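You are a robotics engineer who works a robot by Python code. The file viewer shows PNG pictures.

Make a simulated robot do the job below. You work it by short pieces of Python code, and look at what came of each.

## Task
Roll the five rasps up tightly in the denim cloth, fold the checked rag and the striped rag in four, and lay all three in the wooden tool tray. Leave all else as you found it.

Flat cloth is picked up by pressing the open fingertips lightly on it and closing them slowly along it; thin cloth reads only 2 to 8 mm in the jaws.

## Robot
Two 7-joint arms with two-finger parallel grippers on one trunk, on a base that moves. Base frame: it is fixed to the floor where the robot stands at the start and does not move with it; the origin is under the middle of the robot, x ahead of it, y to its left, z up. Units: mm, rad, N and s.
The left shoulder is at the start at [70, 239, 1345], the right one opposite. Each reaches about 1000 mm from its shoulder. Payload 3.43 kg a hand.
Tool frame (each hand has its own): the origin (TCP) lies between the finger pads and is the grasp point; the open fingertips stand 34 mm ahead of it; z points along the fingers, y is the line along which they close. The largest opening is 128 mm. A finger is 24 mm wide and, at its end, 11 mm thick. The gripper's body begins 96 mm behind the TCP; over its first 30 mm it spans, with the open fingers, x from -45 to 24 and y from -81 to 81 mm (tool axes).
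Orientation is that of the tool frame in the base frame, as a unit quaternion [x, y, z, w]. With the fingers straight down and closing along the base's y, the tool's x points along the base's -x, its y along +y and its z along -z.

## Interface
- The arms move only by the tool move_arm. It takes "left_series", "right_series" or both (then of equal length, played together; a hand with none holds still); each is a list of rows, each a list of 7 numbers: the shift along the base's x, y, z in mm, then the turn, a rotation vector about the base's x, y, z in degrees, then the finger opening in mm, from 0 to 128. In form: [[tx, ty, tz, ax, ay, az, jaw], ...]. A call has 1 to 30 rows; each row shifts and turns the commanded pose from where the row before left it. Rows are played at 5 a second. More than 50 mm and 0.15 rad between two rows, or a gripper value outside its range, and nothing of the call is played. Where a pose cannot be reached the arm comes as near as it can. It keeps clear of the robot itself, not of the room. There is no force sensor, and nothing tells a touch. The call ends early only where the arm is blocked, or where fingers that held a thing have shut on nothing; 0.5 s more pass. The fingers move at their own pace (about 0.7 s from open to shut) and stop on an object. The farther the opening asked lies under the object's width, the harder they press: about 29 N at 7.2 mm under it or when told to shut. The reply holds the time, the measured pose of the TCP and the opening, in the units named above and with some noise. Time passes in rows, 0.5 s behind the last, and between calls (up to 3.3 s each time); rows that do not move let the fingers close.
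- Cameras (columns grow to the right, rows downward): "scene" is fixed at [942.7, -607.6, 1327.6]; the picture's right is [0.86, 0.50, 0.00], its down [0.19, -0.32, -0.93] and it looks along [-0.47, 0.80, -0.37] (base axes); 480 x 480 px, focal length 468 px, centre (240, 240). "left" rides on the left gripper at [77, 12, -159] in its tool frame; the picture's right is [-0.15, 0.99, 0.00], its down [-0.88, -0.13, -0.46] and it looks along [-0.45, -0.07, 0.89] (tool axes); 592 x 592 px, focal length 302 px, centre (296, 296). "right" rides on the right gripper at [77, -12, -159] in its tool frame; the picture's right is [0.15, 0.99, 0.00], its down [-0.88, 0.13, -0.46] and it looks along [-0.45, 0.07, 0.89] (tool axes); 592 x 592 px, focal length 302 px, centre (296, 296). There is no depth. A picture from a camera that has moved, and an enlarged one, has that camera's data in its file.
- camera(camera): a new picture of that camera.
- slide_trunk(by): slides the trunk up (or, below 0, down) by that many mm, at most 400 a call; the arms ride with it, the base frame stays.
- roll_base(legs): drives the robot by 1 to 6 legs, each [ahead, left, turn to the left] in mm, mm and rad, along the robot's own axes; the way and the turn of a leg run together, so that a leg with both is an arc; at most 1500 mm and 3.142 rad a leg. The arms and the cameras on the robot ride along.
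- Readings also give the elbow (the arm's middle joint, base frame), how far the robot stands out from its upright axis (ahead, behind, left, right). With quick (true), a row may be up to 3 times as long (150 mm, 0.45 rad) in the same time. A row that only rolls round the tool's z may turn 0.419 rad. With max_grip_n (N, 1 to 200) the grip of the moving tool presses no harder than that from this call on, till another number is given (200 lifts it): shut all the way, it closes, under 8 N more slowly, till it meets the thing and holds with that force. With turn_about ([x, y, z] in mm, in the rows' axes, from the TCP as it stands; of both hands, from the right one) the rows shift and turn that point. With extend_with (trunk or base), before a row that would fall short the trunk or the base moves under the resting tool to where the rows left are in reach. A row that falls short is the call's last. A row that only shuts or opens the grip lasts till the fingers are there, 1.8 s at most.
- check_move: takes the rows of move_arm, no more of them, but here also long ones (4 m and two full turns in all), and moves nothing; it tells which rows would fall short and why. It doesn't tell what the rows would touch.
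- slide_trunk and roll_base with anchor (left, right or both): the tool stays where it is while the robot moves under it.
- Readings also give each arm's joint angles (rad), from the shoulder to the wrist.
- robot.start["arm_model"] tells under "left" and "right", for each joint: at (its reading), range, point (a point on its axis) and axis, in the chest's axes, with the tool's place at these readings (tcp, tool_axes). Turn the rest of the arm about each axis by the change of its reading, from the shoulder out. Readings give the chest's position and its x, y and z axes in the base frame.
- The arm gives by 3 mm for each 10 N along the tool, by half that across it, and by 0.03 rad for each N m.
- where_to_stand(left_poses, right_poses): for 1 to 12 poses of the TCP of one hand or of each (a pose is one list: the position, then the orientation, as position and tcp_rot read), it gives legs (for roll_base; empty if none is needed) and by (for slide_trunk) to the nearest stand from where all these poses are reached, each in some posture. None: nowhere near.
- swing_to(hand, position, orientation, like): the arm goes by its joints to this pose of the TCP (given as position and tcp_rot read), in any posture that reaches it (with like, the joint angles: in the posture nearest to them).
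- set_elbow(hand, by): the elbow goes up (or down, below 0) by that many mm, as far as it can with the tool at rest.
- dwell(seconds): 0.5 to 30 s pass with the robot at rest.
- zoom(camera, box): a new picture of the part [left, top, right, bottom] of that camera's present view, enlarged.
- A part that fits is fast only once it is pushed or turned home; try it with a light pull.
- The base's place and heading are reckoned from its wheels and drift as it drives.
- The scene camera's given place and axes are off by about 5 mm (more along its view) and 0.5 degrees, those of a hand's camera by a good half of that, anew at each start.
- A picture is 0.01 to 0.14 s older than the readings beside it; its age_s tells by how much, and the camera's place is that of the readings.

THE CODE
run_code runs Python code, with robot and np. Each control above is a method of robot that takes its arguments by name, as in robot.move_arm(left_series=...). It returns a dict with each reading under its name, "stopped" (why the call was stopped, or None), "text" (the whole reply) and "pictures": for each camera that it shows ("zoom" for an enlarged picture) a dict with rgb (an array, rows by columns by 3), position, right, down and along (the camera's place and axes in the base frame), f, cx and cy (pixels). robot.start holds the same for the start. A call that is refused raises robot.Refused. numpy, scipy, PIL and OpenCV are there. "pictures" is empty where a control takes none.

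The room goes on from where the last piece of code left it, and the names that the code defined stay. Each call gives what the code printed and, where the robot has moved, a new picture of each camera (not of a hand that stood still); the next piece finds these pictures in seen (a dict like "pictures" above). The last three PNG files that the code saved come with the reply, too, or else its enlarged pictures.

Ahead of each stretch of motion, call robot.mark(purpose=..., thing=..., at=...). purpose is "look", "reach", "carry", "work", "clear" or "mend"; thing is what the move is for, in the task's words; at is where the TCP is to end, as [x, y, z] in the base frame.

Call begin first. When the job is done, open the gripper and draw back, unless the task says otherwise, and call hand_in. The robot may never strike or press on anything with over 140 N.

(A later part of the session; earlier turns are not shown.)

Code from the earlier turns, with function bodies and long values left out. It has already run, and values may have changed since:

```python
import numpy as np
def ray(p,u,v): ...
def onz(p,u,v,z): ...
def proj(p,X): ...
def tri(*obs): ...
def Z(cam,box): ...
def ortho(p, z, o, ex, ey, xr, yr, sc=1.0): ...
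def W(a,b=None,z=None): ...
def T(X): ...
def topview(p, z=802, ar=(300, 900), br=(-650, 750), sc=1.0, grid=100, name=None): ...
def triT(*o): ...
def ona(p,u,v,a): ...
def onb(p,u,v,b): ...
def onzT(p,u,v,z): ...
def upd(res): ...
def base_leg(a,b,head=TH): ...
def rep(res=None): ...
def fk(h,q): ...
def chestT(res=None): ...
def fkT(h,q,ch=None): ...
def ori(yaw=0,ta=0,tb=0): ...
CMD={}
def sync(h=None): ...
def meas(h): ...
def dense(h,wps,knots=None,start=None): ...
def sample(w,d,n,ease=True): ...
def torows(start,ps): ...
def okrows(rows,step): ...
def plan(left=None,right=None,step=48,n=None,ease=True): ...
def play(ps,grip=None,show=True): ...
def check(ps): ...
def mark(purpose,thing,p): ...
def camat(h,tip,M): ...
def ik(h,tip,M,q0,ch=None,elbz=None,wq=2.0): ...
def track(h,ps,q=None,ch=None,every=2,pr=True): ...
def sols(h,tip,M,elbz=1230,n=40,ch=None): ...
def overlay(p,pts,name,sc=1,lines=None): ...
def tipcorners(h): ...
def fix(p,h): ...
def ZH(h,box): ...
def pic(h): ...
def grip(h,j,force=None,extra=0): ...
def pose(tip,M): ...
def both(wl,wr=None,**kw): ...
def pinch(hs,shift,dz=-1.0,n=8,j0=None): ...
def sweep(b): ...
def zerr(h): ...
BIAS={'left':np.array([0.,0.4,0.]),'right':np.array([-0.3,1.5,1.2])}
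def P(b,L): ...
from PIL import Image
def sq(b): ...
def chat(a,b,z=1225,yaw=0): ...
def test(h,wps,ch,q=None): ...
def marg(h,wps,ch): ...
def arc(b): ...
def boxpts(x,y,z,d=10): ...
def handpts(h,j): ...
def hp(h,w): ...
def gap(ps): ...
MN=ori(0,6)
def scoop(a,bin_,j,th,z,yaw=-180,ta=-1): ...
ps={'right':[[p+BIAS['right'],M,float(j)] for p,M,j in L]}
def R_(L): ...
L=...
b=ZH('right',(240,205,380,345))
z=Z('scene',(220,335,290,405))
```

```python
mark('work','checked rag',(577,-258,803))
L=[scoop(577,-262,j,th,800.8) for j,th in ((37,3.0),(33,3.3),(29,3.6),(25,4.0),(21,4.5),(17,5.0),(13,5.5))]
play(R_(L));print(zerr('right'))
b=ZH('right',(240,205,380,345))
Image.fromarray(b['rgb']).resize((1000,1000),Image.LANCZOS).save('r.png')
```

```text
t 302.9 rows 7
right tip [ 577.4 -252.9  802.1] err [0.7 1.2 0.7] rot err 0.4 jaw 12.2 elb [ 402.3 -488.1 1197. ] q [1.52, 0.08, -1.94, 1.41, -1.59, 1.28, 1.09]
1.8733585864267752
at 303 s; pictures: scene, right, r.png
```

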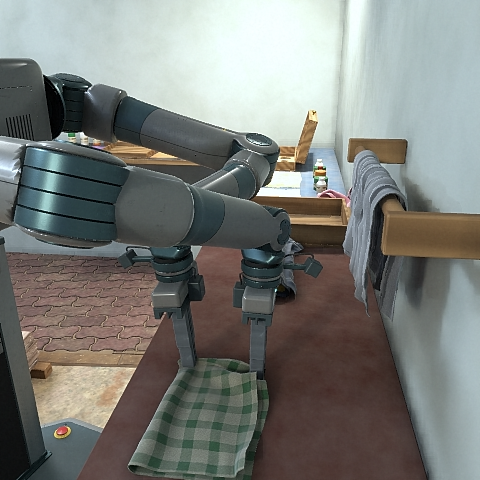

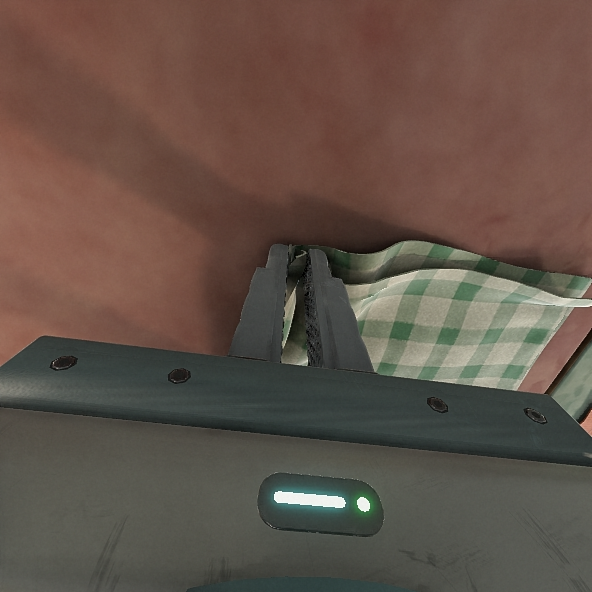

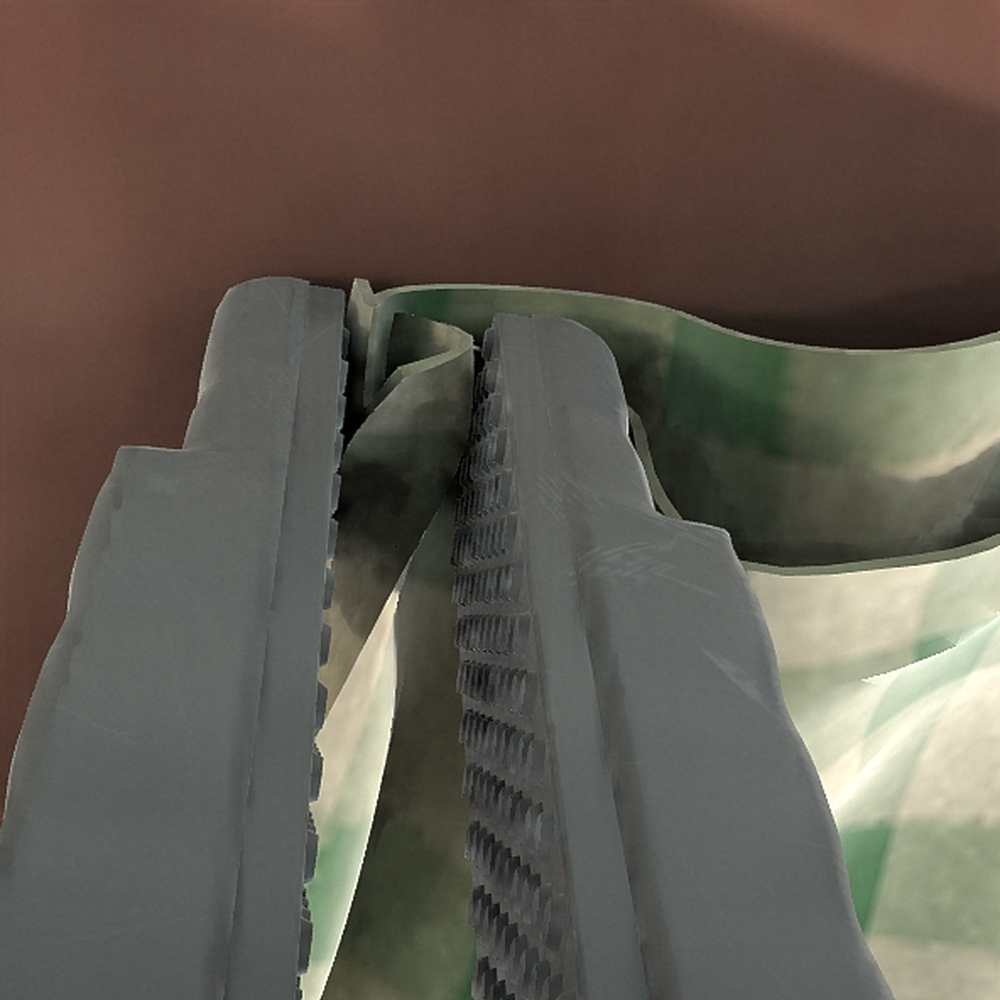

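```python
p,M,j=CMD['right']
play({'right':[[p+[0,-2,0],M,8.],[p+[0,-4,0],M,4.],[p+[0,-5,0],M,0.],[p+[0,-5,0],M,0.]]})
ps=both([((453,-246,822),MN,0),((453,-256,838),MN,0)],[((575,-254,822),ori(-180,-2,-3),0),((574,-256,838),ori(-180,-2,0),0)],n=4)
play(ps)
b=ZH('right',(230,180,450,400))
Image.fromarray(b['rgb']).resize((900,900),Image.LANCZOS).save('r.png')
a=ZH('left',(170,180,390,400))
Image.fromarray(a['rgb']).resize((900,900),Image.LANCZOS).save('l.png')
z=Z('scene',(120,310,290,480));Image.fromarray(z['rgb']).resize((900,900),Image.LANCZOS).save('s.png')
```

```text
t 303.8 rows 4
right tip [ 577.3 -258.2  802.2] err [0.6 0.8 0.8] rot err 0.4 jaw 8.4 elb [ 400.8 -491.8 1198. ] q [1.52, 0.09, -1.94, 1.41, -1.59, 1.28, 1.08]
t 305.2 rows 4
left tip [ 453.1 -254.4  838.1] err [0.1 1.2 0.1] rot err 0.2 jaw 2.3 elb [ 530.2   66.3 1138. ] q [1.37, 0.28, -1.68, 2.0, 1.22, -1.55, 2.0]
right tip [ 574.6 -253.6  839.8] err [0.9 0.9 0.6] rot err 0.4 jaw 8.0 elb [ 394.9 -516.4 1216. ] q [1.57, 0.14, -1.89, 1.46, -1.5, 1.27, 1.04]
at 305 s; pictures: scene, right, left, r.png, l.png, s.png
```

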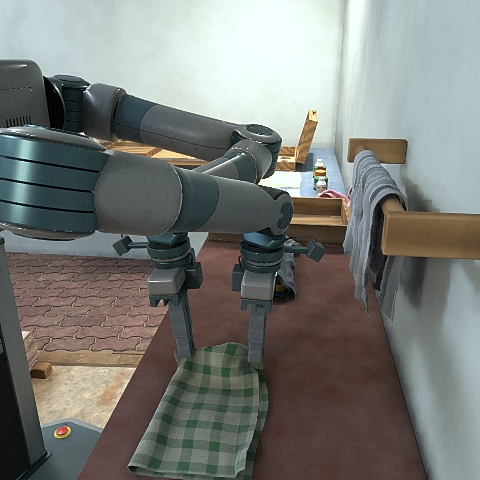

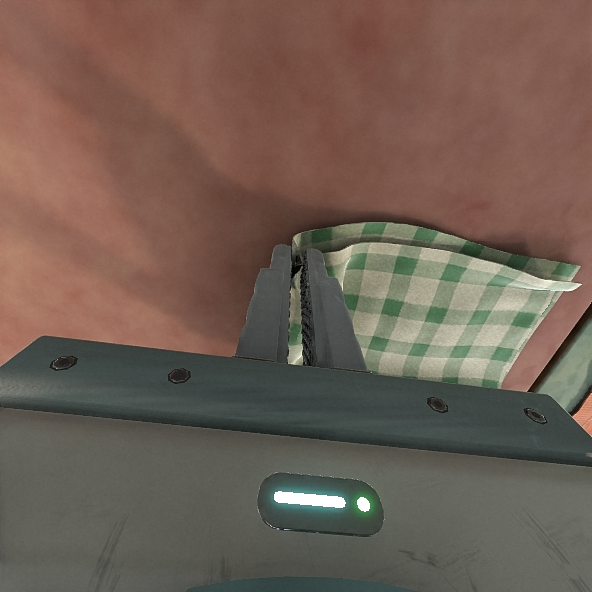

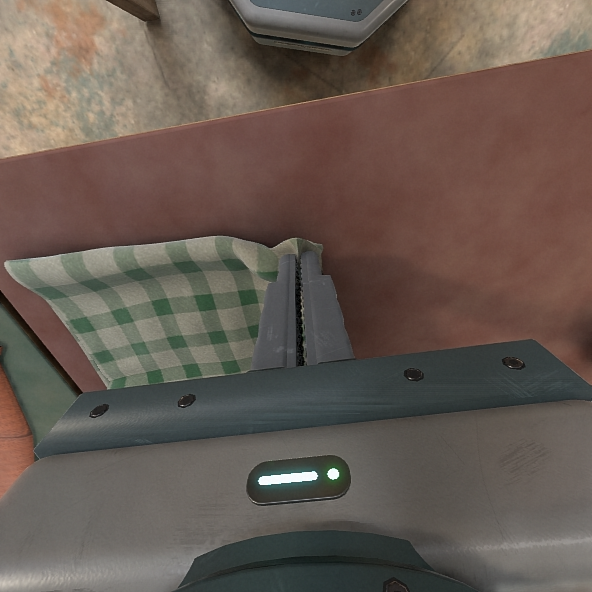

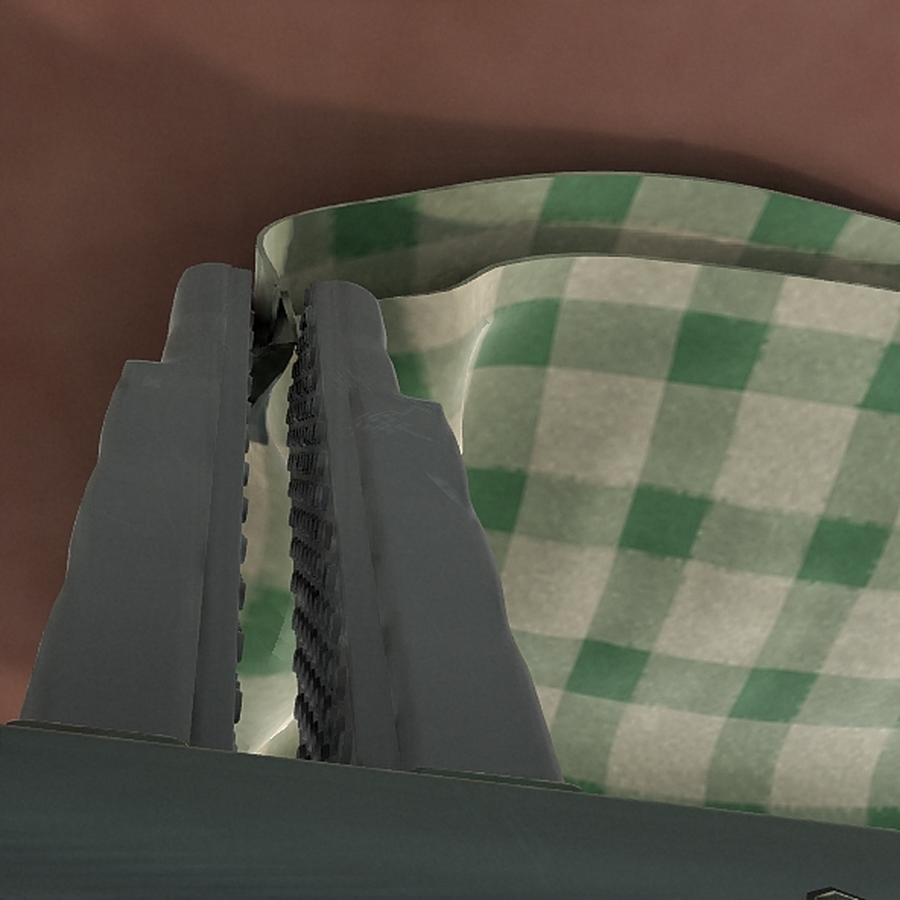

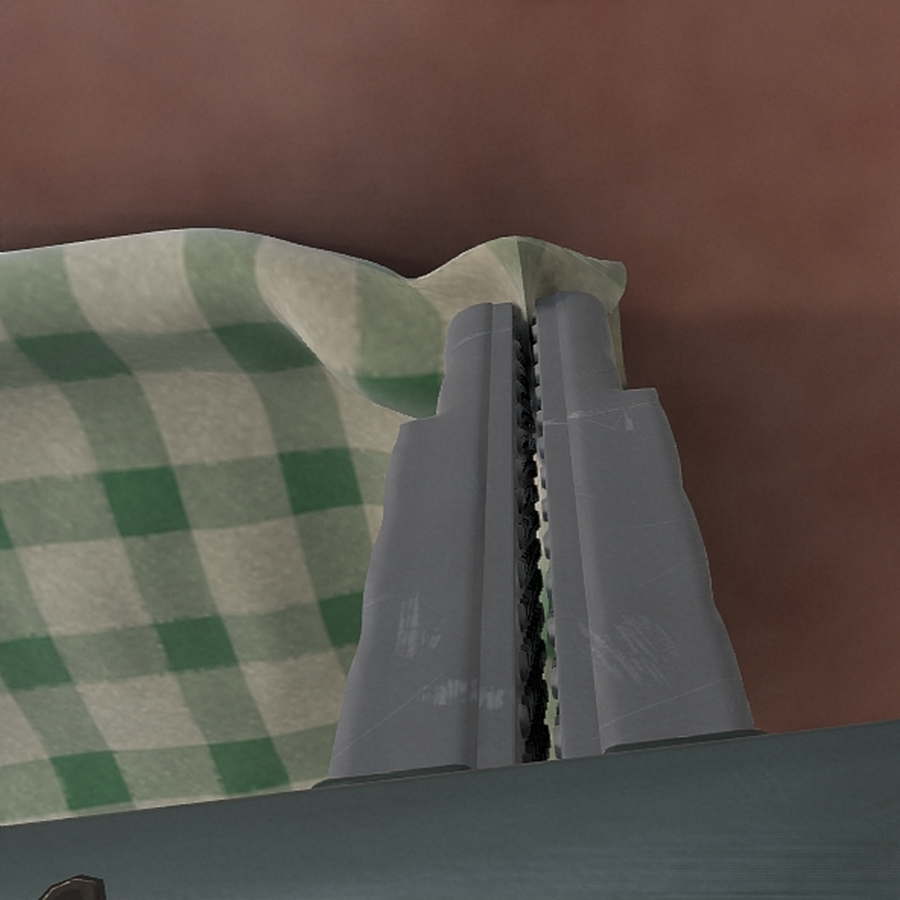

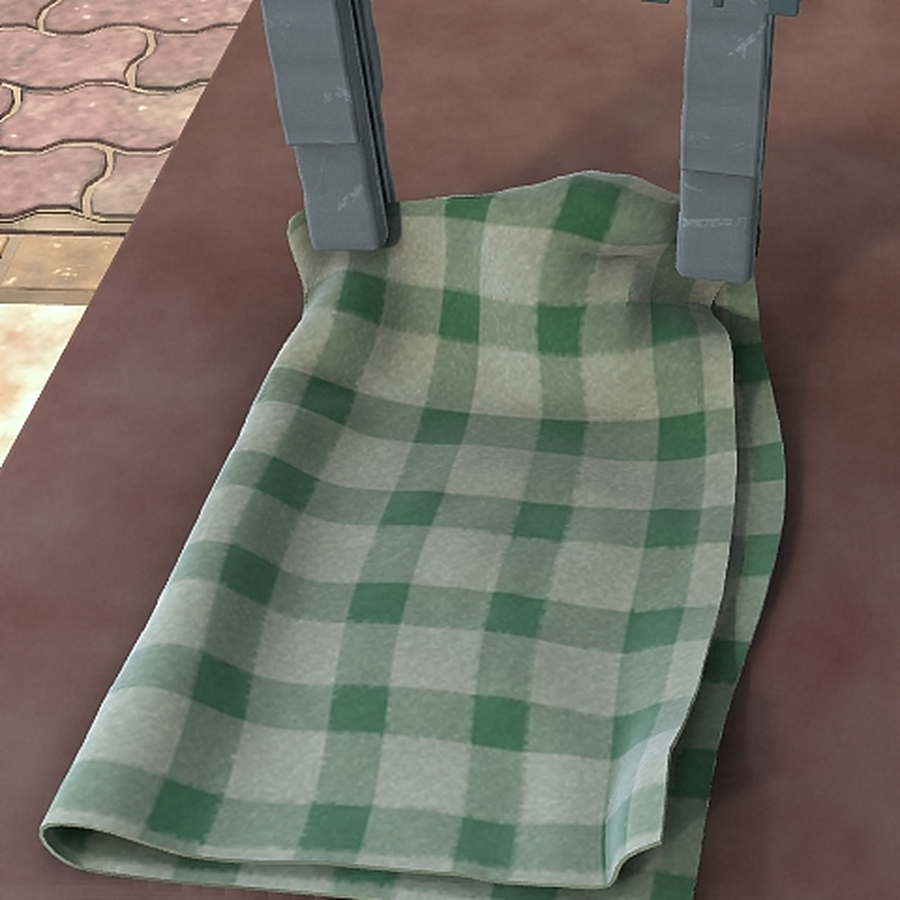

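```python
pr=pic('right');pl=pic('left');s=pic('scene')
A=topview(pr,z=803,ar=(400,650),br=(-530,-200),sc=3,grid=20,name='r.png')
B=topview(pl,z=803,ar=(400,650),br=(-530,-200),sc=3,grid=20,name='l.png')
C=topview(z,z=803,ar=(400,650),br=(-530,-200),sc=3,grid=20,name='s.png')
```

```text
at 305 s; pictures: r.png, l.png, s.png
```

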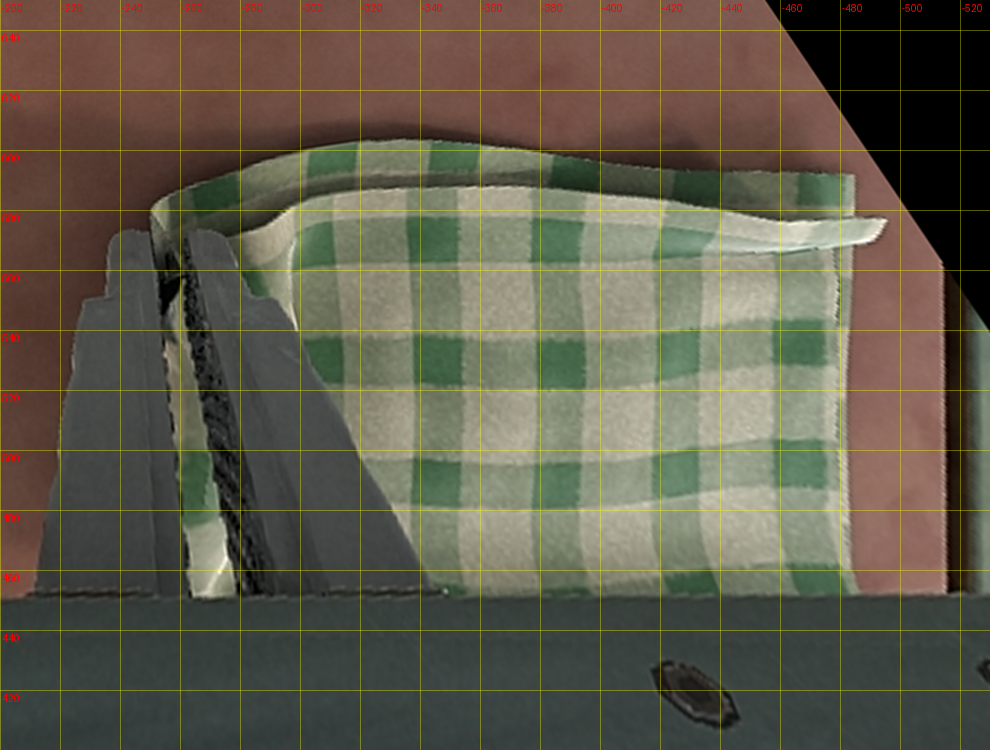

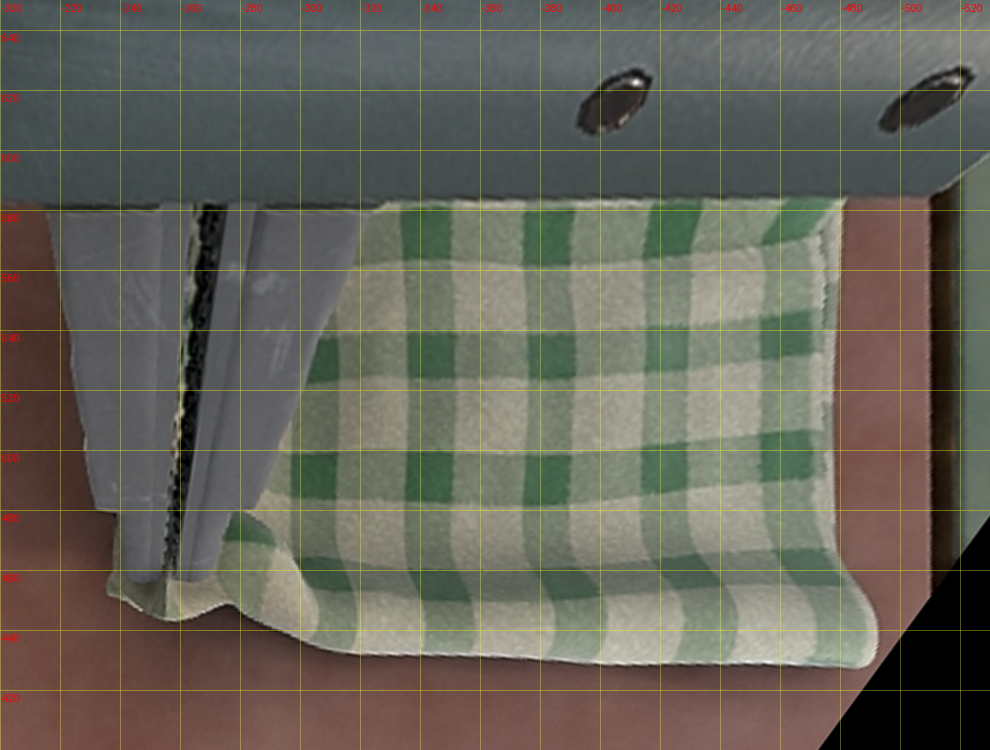

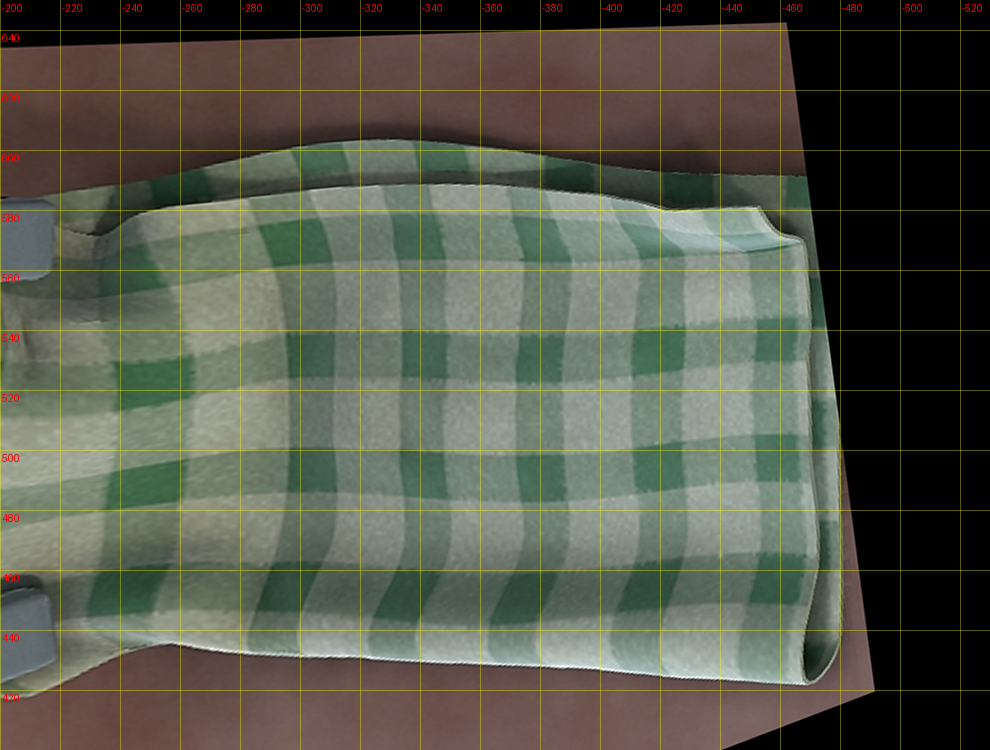

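```python
path=[(-285,874,0),(-330,893,3),(-365,880,7),(-398,856,10),(-418,834,12)]
wl=[((a,b,z),ori(0,6,tb),0) for a,(b,z,tb) in zip((452,450,448,447,447),path)]
wr=[((574,b,z),ori(-180,-2,tb),0) for (b,z,tb) in path]
ps=both(wl,wr,step=25);print(min(gap(ps)));check(ps)
play(ps)
pr=pic('right');pl=pic('left')
A=topview(pr,z=805,ar=(400,650),br=(-530,-280),sc=3.6,grid=20,name='r.png')
B=topview(pl,z=805,ar=(400,650),br=(-530,-280),sc=3.6,grid=20,name='l.png')
z=Z('scene',(120,330,290,480));Image.fromarray(z['rgb']).resize((900,900),Image.LANCZOS).save('s.png')
```

```text
44
11 rows: every row is in reach
t 308.8 rows 11
left tip [ 446.8 -417.   833.9] err [-0.2  0.6 -0.1] rot err 0.4 jaw 2.3 elb [ 466.9 -140.3 1148. ] q [1.39, -0.23, -1.7, 1.32, 1.36, -1.67, 1.82]
right tip [ 574.3 -415.8  835.2] err [ 0.6  0.7 -0. ] rot err 0.4 jaw 8.0 elb [ 313.1 -655.7 1193. ] q [1.5, 0.52, -1.8, 1.48, -1.41, 1.2, 0.64]
at 309 s; pictures: scene, right, left, r.png, l.png, s.png
```

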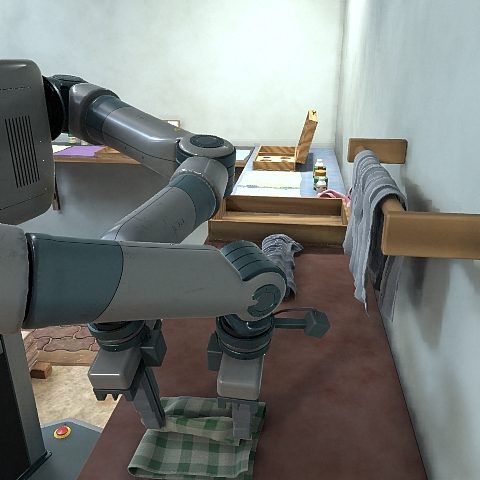

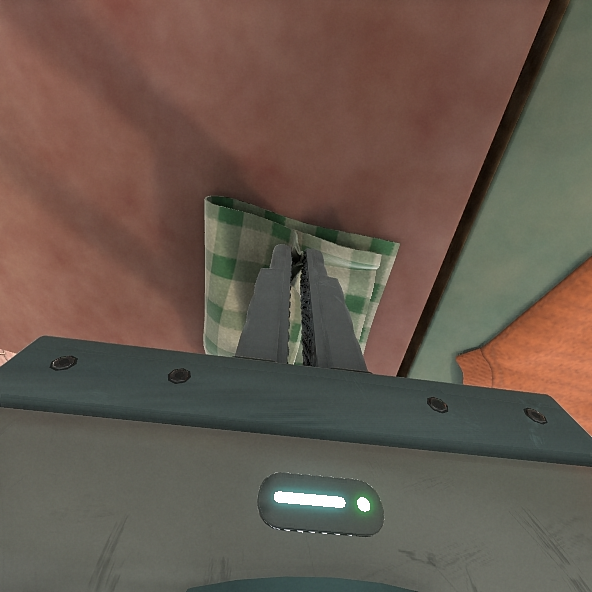

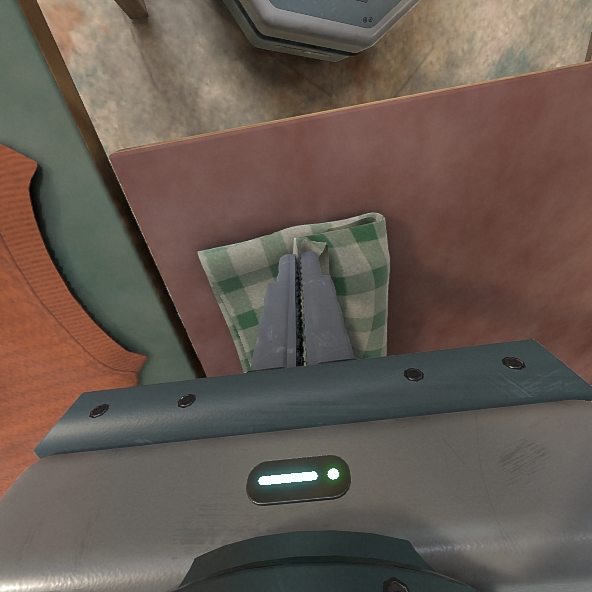

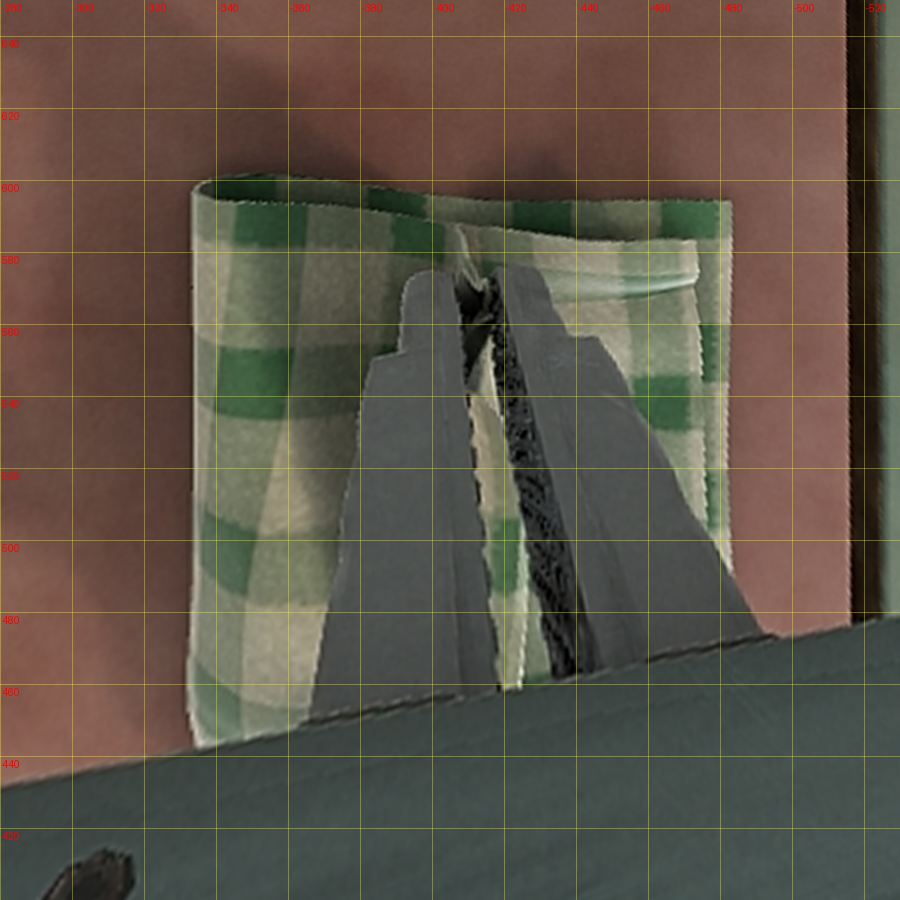

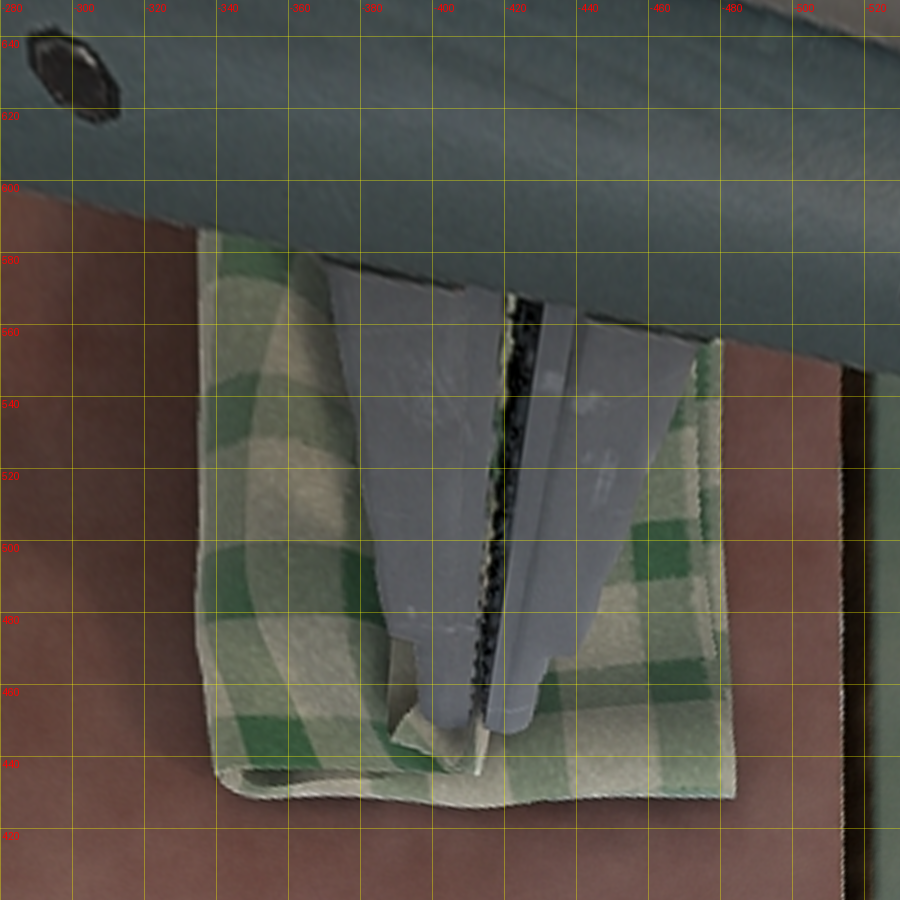

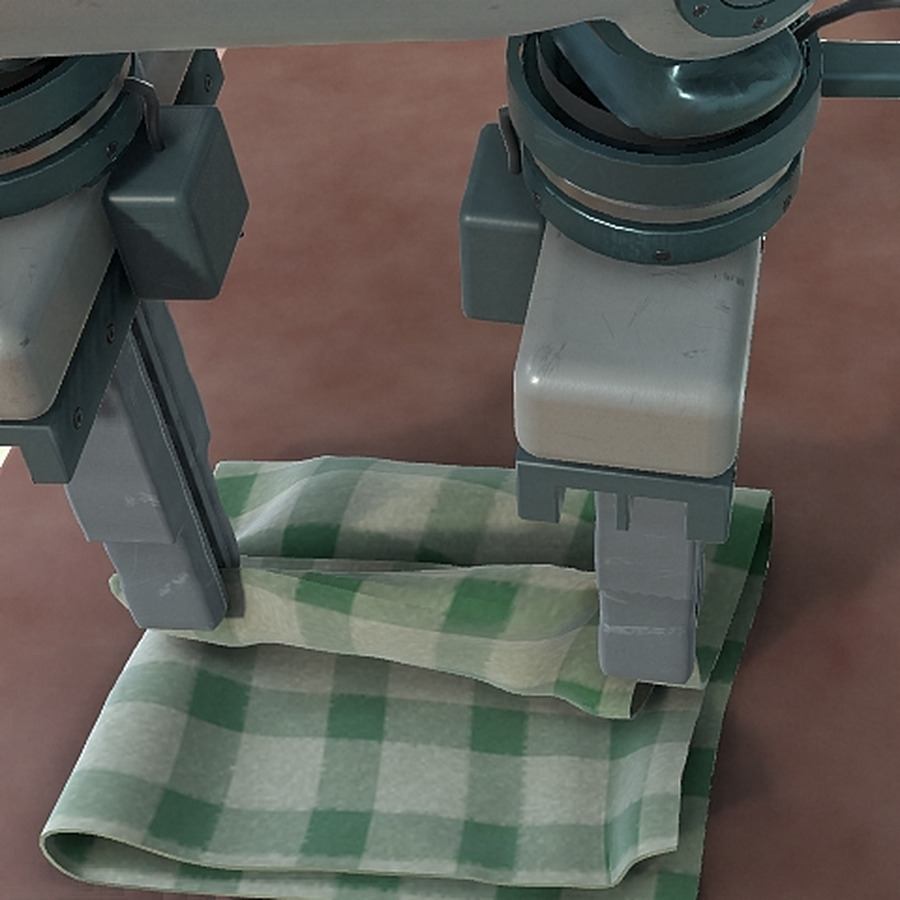

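```python
ML=ori(0,6,12);MR=ori(-180,-2,12)
play(both([((445,-427,830),ML,0)],[((575,-430,827),MR,0)],n=3),show=False)
mark('clear','checked rag',(575,-478,855))
wl=[((445,-440,828),ML,28),((445,-464,827),ori(0,6,6),34),((443,-476,858),ori(0,6,0),34)]
wr=[((575,-443,825),MR,32),((575,-466,824),ori(-180,-2,6),36),((575,-478,855),ori(-180,-2,0),36)]
ps=both(wl,wr,step=14);check(ps);play(ps)
pr=pic('right');pl=pic('left')
A=topview(pr,z=808,ar=(400,650),br=(-530,-280),sc=3.6,grid=20,name='r.png')
B=topview(pl,z=808,ar=(400,650),br=(-530,-280),sc=3.6,grid=20,name='l.png')
z=Z('scene',(120,330,290,480));Image.fromarray(z['rgb']).resize((900,900),Image.LANCZOS).save('s.png')
```

```text
7 rows: every row is in reach
t 311.7 rows 7
left tip [ 442.5 -475.4  857.8] err [-0.5  0.2 -0.2] rot err 0.2 jaw 34.6 elb [ 467.9 -140.6 1154. ] q [1.4, -0.23, -1.63, 1.35, 1.31, -1.54, 1.84]
right tip [ 574.8 -475.8  856.1] err [ 0.1  0.7 -0.1] rot err 0.3 jaw 35.7 elb [ 313.2 -657.9 1228. ] q [1.6, 0.53, -1.89, 1.5, -1.5, 1.29, 0.7]
at 312 s; pictures: scene, right, left, r.png, l.png, s.png
```

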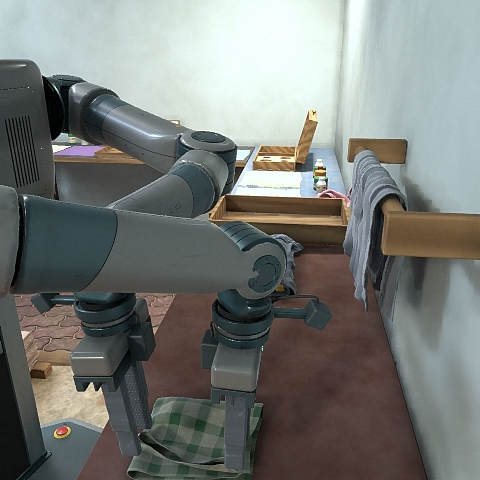

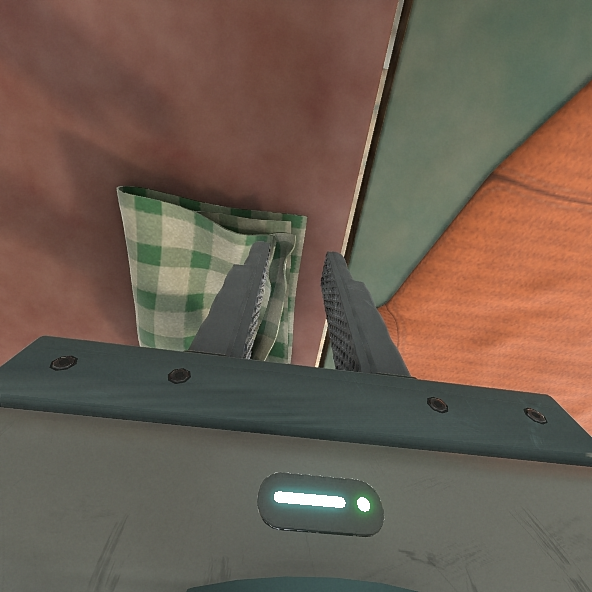

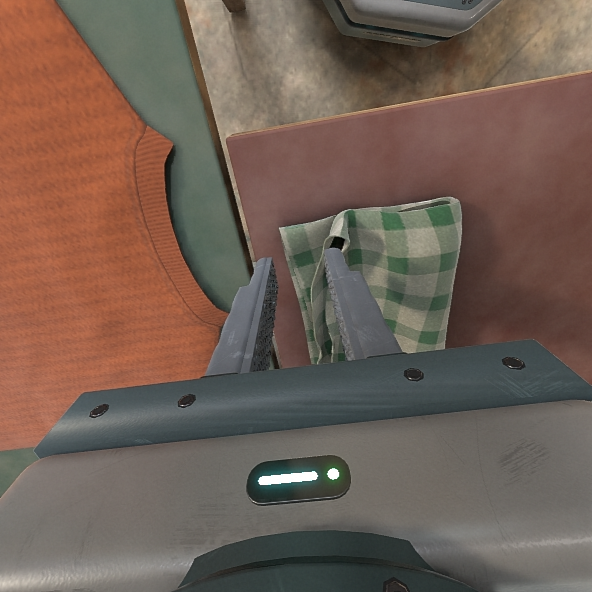

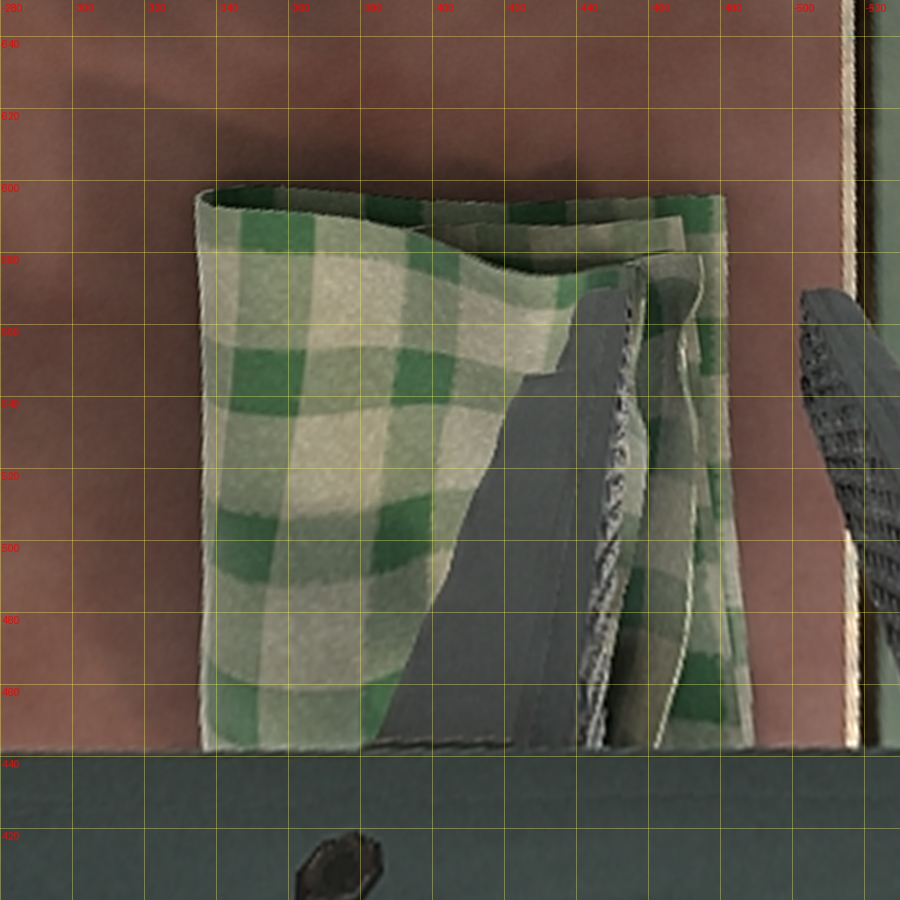

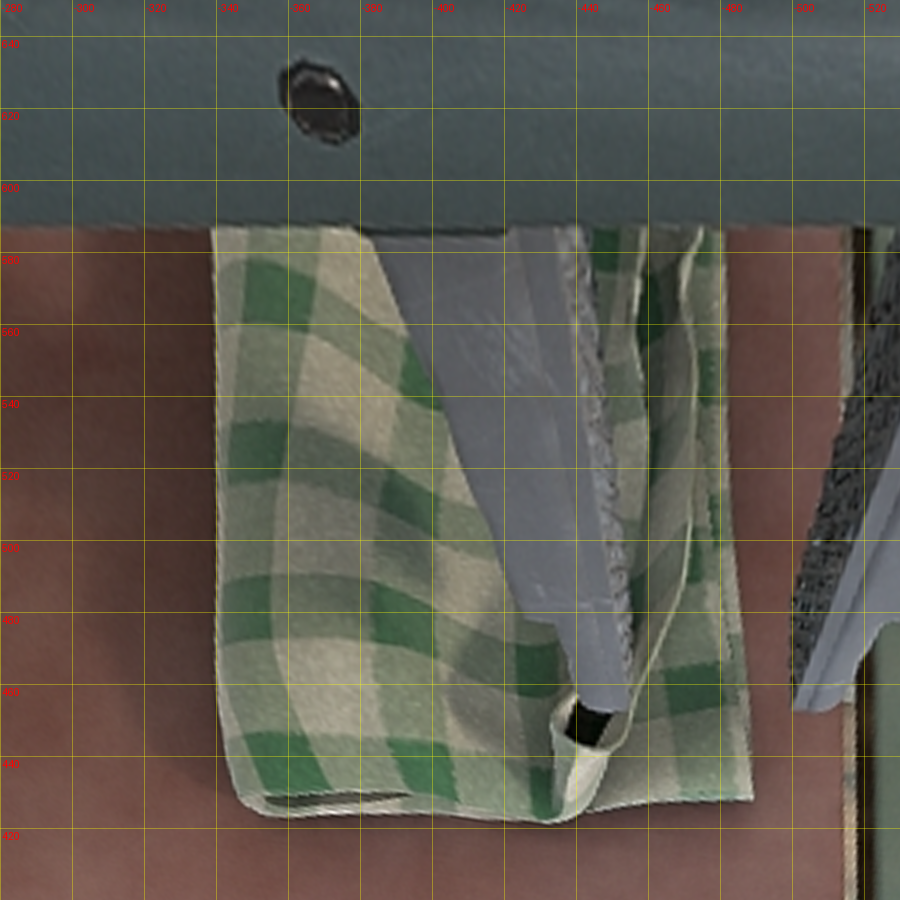

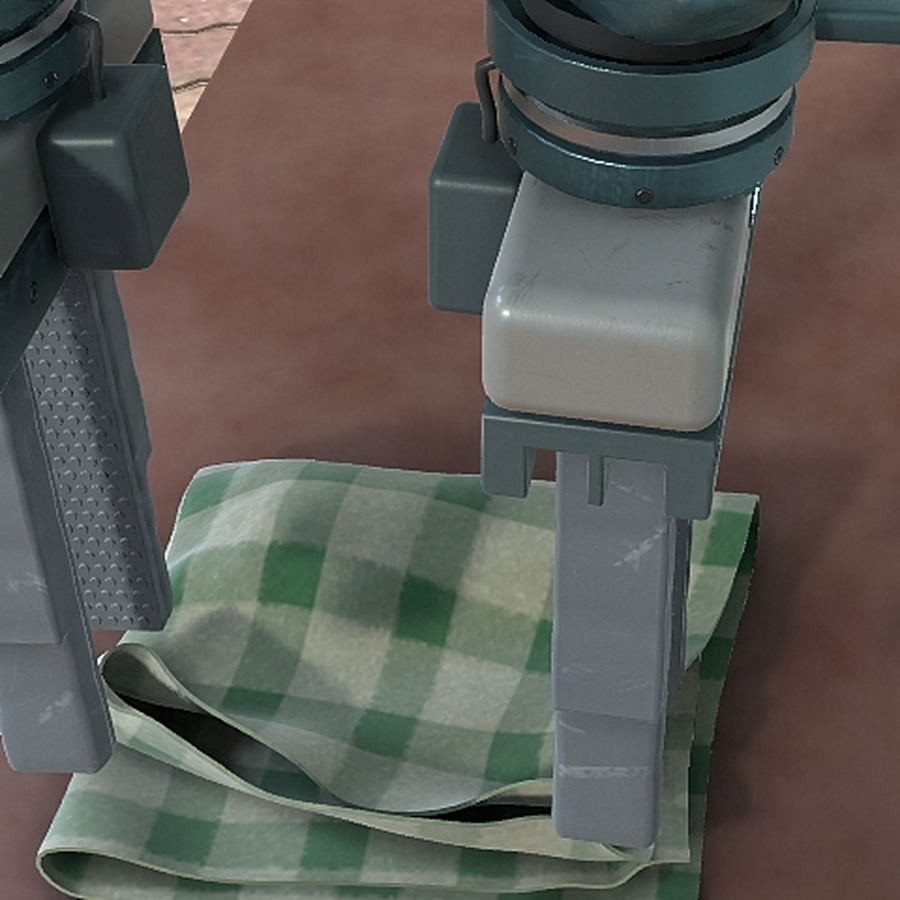

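```python
mark('work','checked rag',(443,-478,811))
ML=ori(0,6,0);MR=ori(-180,-2,0)
wl=[((443,-440,862),ML,10),((443,-412,845),ML,0),((442,-412,820),ML,0),((441,-440,812),ML,0),((440,-476,810),ML,0),((440,-488,830),ML,0),((440,-480,860),ML,0)]
wr=[((572,-440,858),MR,10),((570,-416,842),MR,0),((570,-416,818),MR,0),((572,-442,810),MR,0),((574,-476,809),MR,0),((574,-488,830),MR,0),((574,-480,860),MR,0)]
ps=both(wl,wr,step=20);check(ps);play(ps)
pr=pic('right');pl=pic('left')
A=topview(pr,z=808,ar=(400,650),br=(-530,-280),sc=3.6,grid=20,name='r.png')
B=topview(pl,z=808,ar=(400,650),br=(-530,-280),sc=3.6,grid=20,name='l.png')
z=Z('scene',(120,330,290,480));Image.fromarray(z['rgb']).resize((900,900),Image.LANCZOS).save('s.png')
```

```text
1 rows: every row is in reach
t 312.6 rows 1
left tip [ 439.8 -478.8  859.7] err [-0.2  0.8 -0.3] rot err 0.3 jaw 0.0 elb [ 465.1 -144.8 1155. ] q [1.4, -0.24, -1.63, 1.34, 1.31, -1.55, 1.85]
right tip [ 574.  -477.8  861.1] err [ 0.3  0.7 -0.1] rot err 0.3 jaw 0.0 elb [ 311.5 -659.4 1230. ] q [1.61, 0.53, -1.88, 1.51, -1.5, 1.3, 0.7]
at 313 s; pictures: scene, right, left, r.png, l.png, s.png
```

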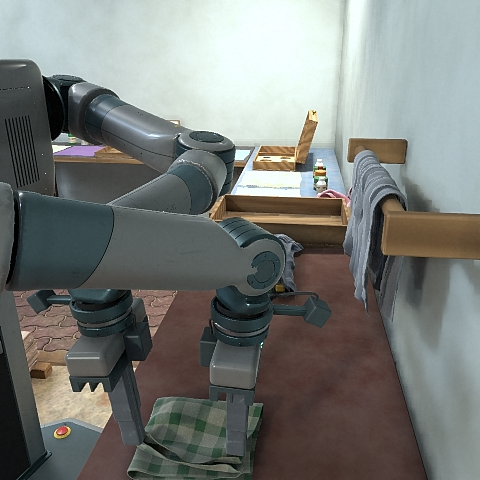

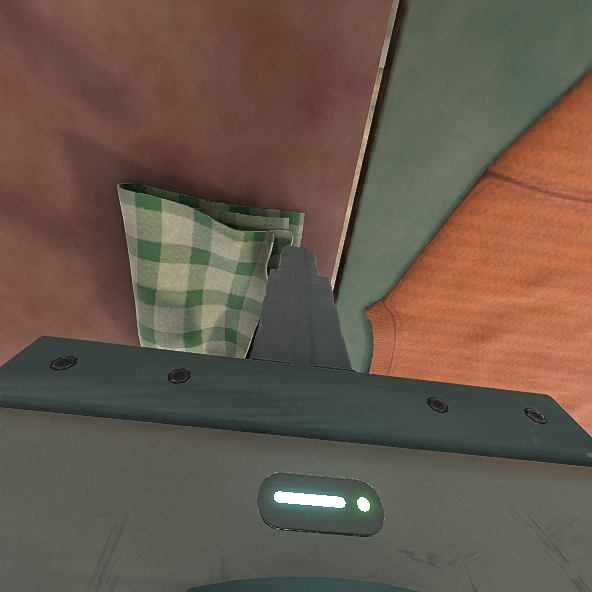

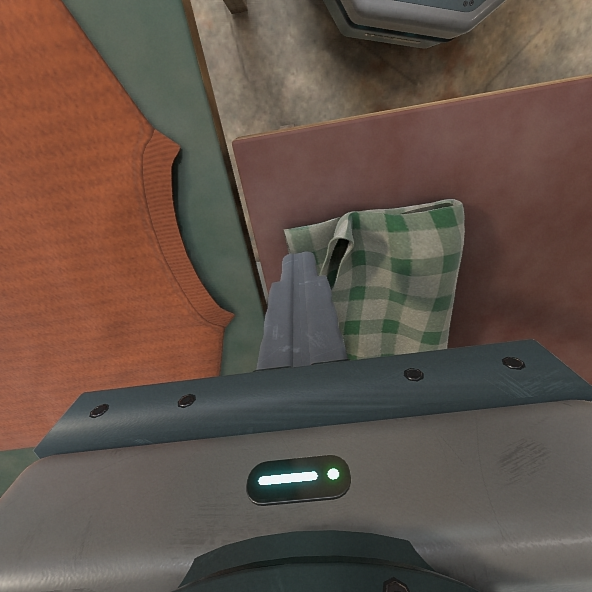

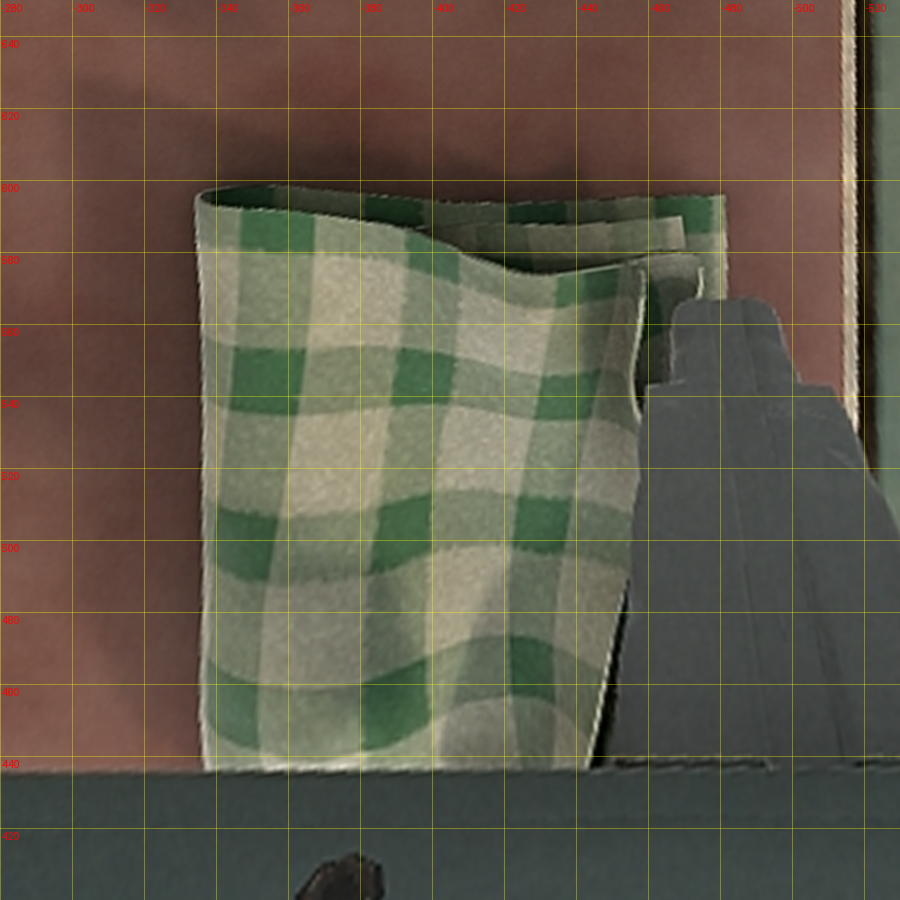

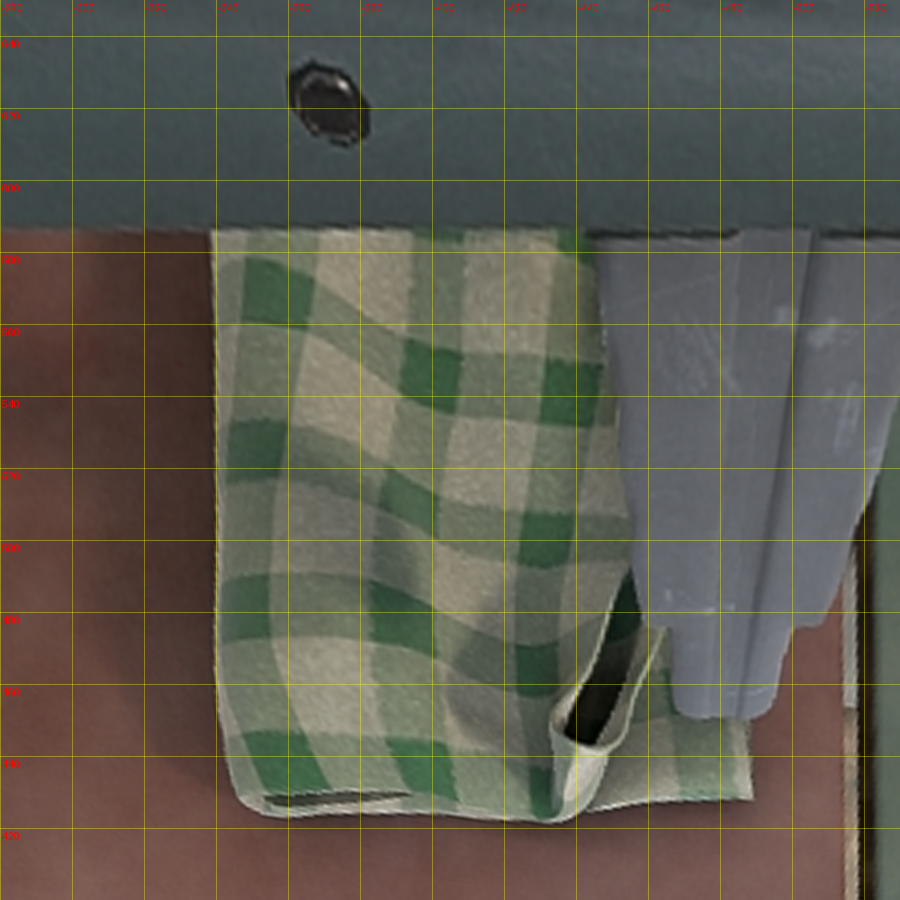

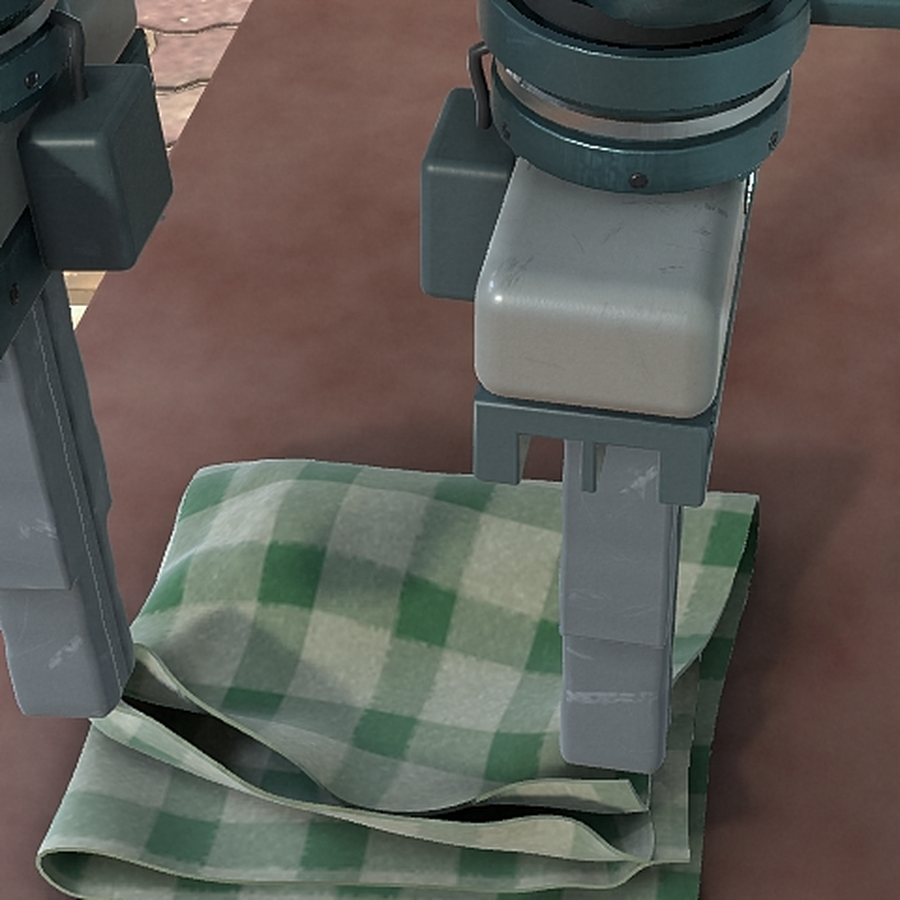

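```python
def plan(left=None,right=None,step=48,n=None,ease=True):
    Wd={h:dense(h,w) for h,w in (('left',left),('right',right)) if w}
    if len(Wd)==2 and len(left)==len(right):
        d=np.maximum(Wd['left'][1],Wd['right'][1]);Wd={h:(v[0],d) for h,v in Wd.items()}
    k=n or max(1,int(max(sum(np.linalg.norm(v[0][i+1][0]-v[0][i][0]) for i in range(len(v[0])-1)) for v in Wd.values())/step))
    while True:
        ps={h:sample(*v,k,ease) for h,v in Wd.items()}
        if all(okrows(torows(CMD[h],p),step) for h,p in ps.items()): return ps
        k+=1
wl=[((442,-445,872),ML,0),((443,-410,855),ML,0),((442,-408,826),ML,0),((441,-438,813),ML,0),((440,-476,810),ML,0),((440,-488,828),ML,0),((440,-484,856),ML,0)]
wr=[((572,-445,860),MR,0),((570,-414,845),MR,0),((570,-412,822),MR,0),((572,-440,810),MR,0),((574,-476,809),MR,0),((574,-488,828),MR,0),((574,-484,856),MR,0)]
ps=both(wl,wr,step=22);print(len(ps['left']));play(ps)
pr=pic('right');pl=pic('left')
A=topview(pr,z=808,ar=(400,650),br=(-530,-280),sc=3.6,grid=20,name='r.png')
B=topview(pl,z=808,ar=(400,650),br=(-530,-280),sc=3.6,grid=20,name='l.png')
z=Z('scene',(120,330,290,480));Image.fromarray(z['rgb']).resize((900,900),Image.LANCZOS).save('s.png')
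```

```text
15
t 316.0 rows 15
left tip [ 439.8 -483.   855.8] err [-0.2  0.6 -0.2] rot err 0.2 jaw 0.0 elb [ 462.6 -148.1 1152. ] q [1.39, -0.25, -1.63, 1.32, 1.3, -1.54, 1.84]
right tip [ 574.2 -481.5  857.7] err [0.5 1.  0.5] rot err 0.3 jaw 0.0 elb [ 311.2 -660.3 1230. ] q [1.6, 0.54, -1.89, 1.5, -1.5, 1.29, 0.69]
at 316 s; pictures: scene, right, left, r.png, l.png, s.png
```

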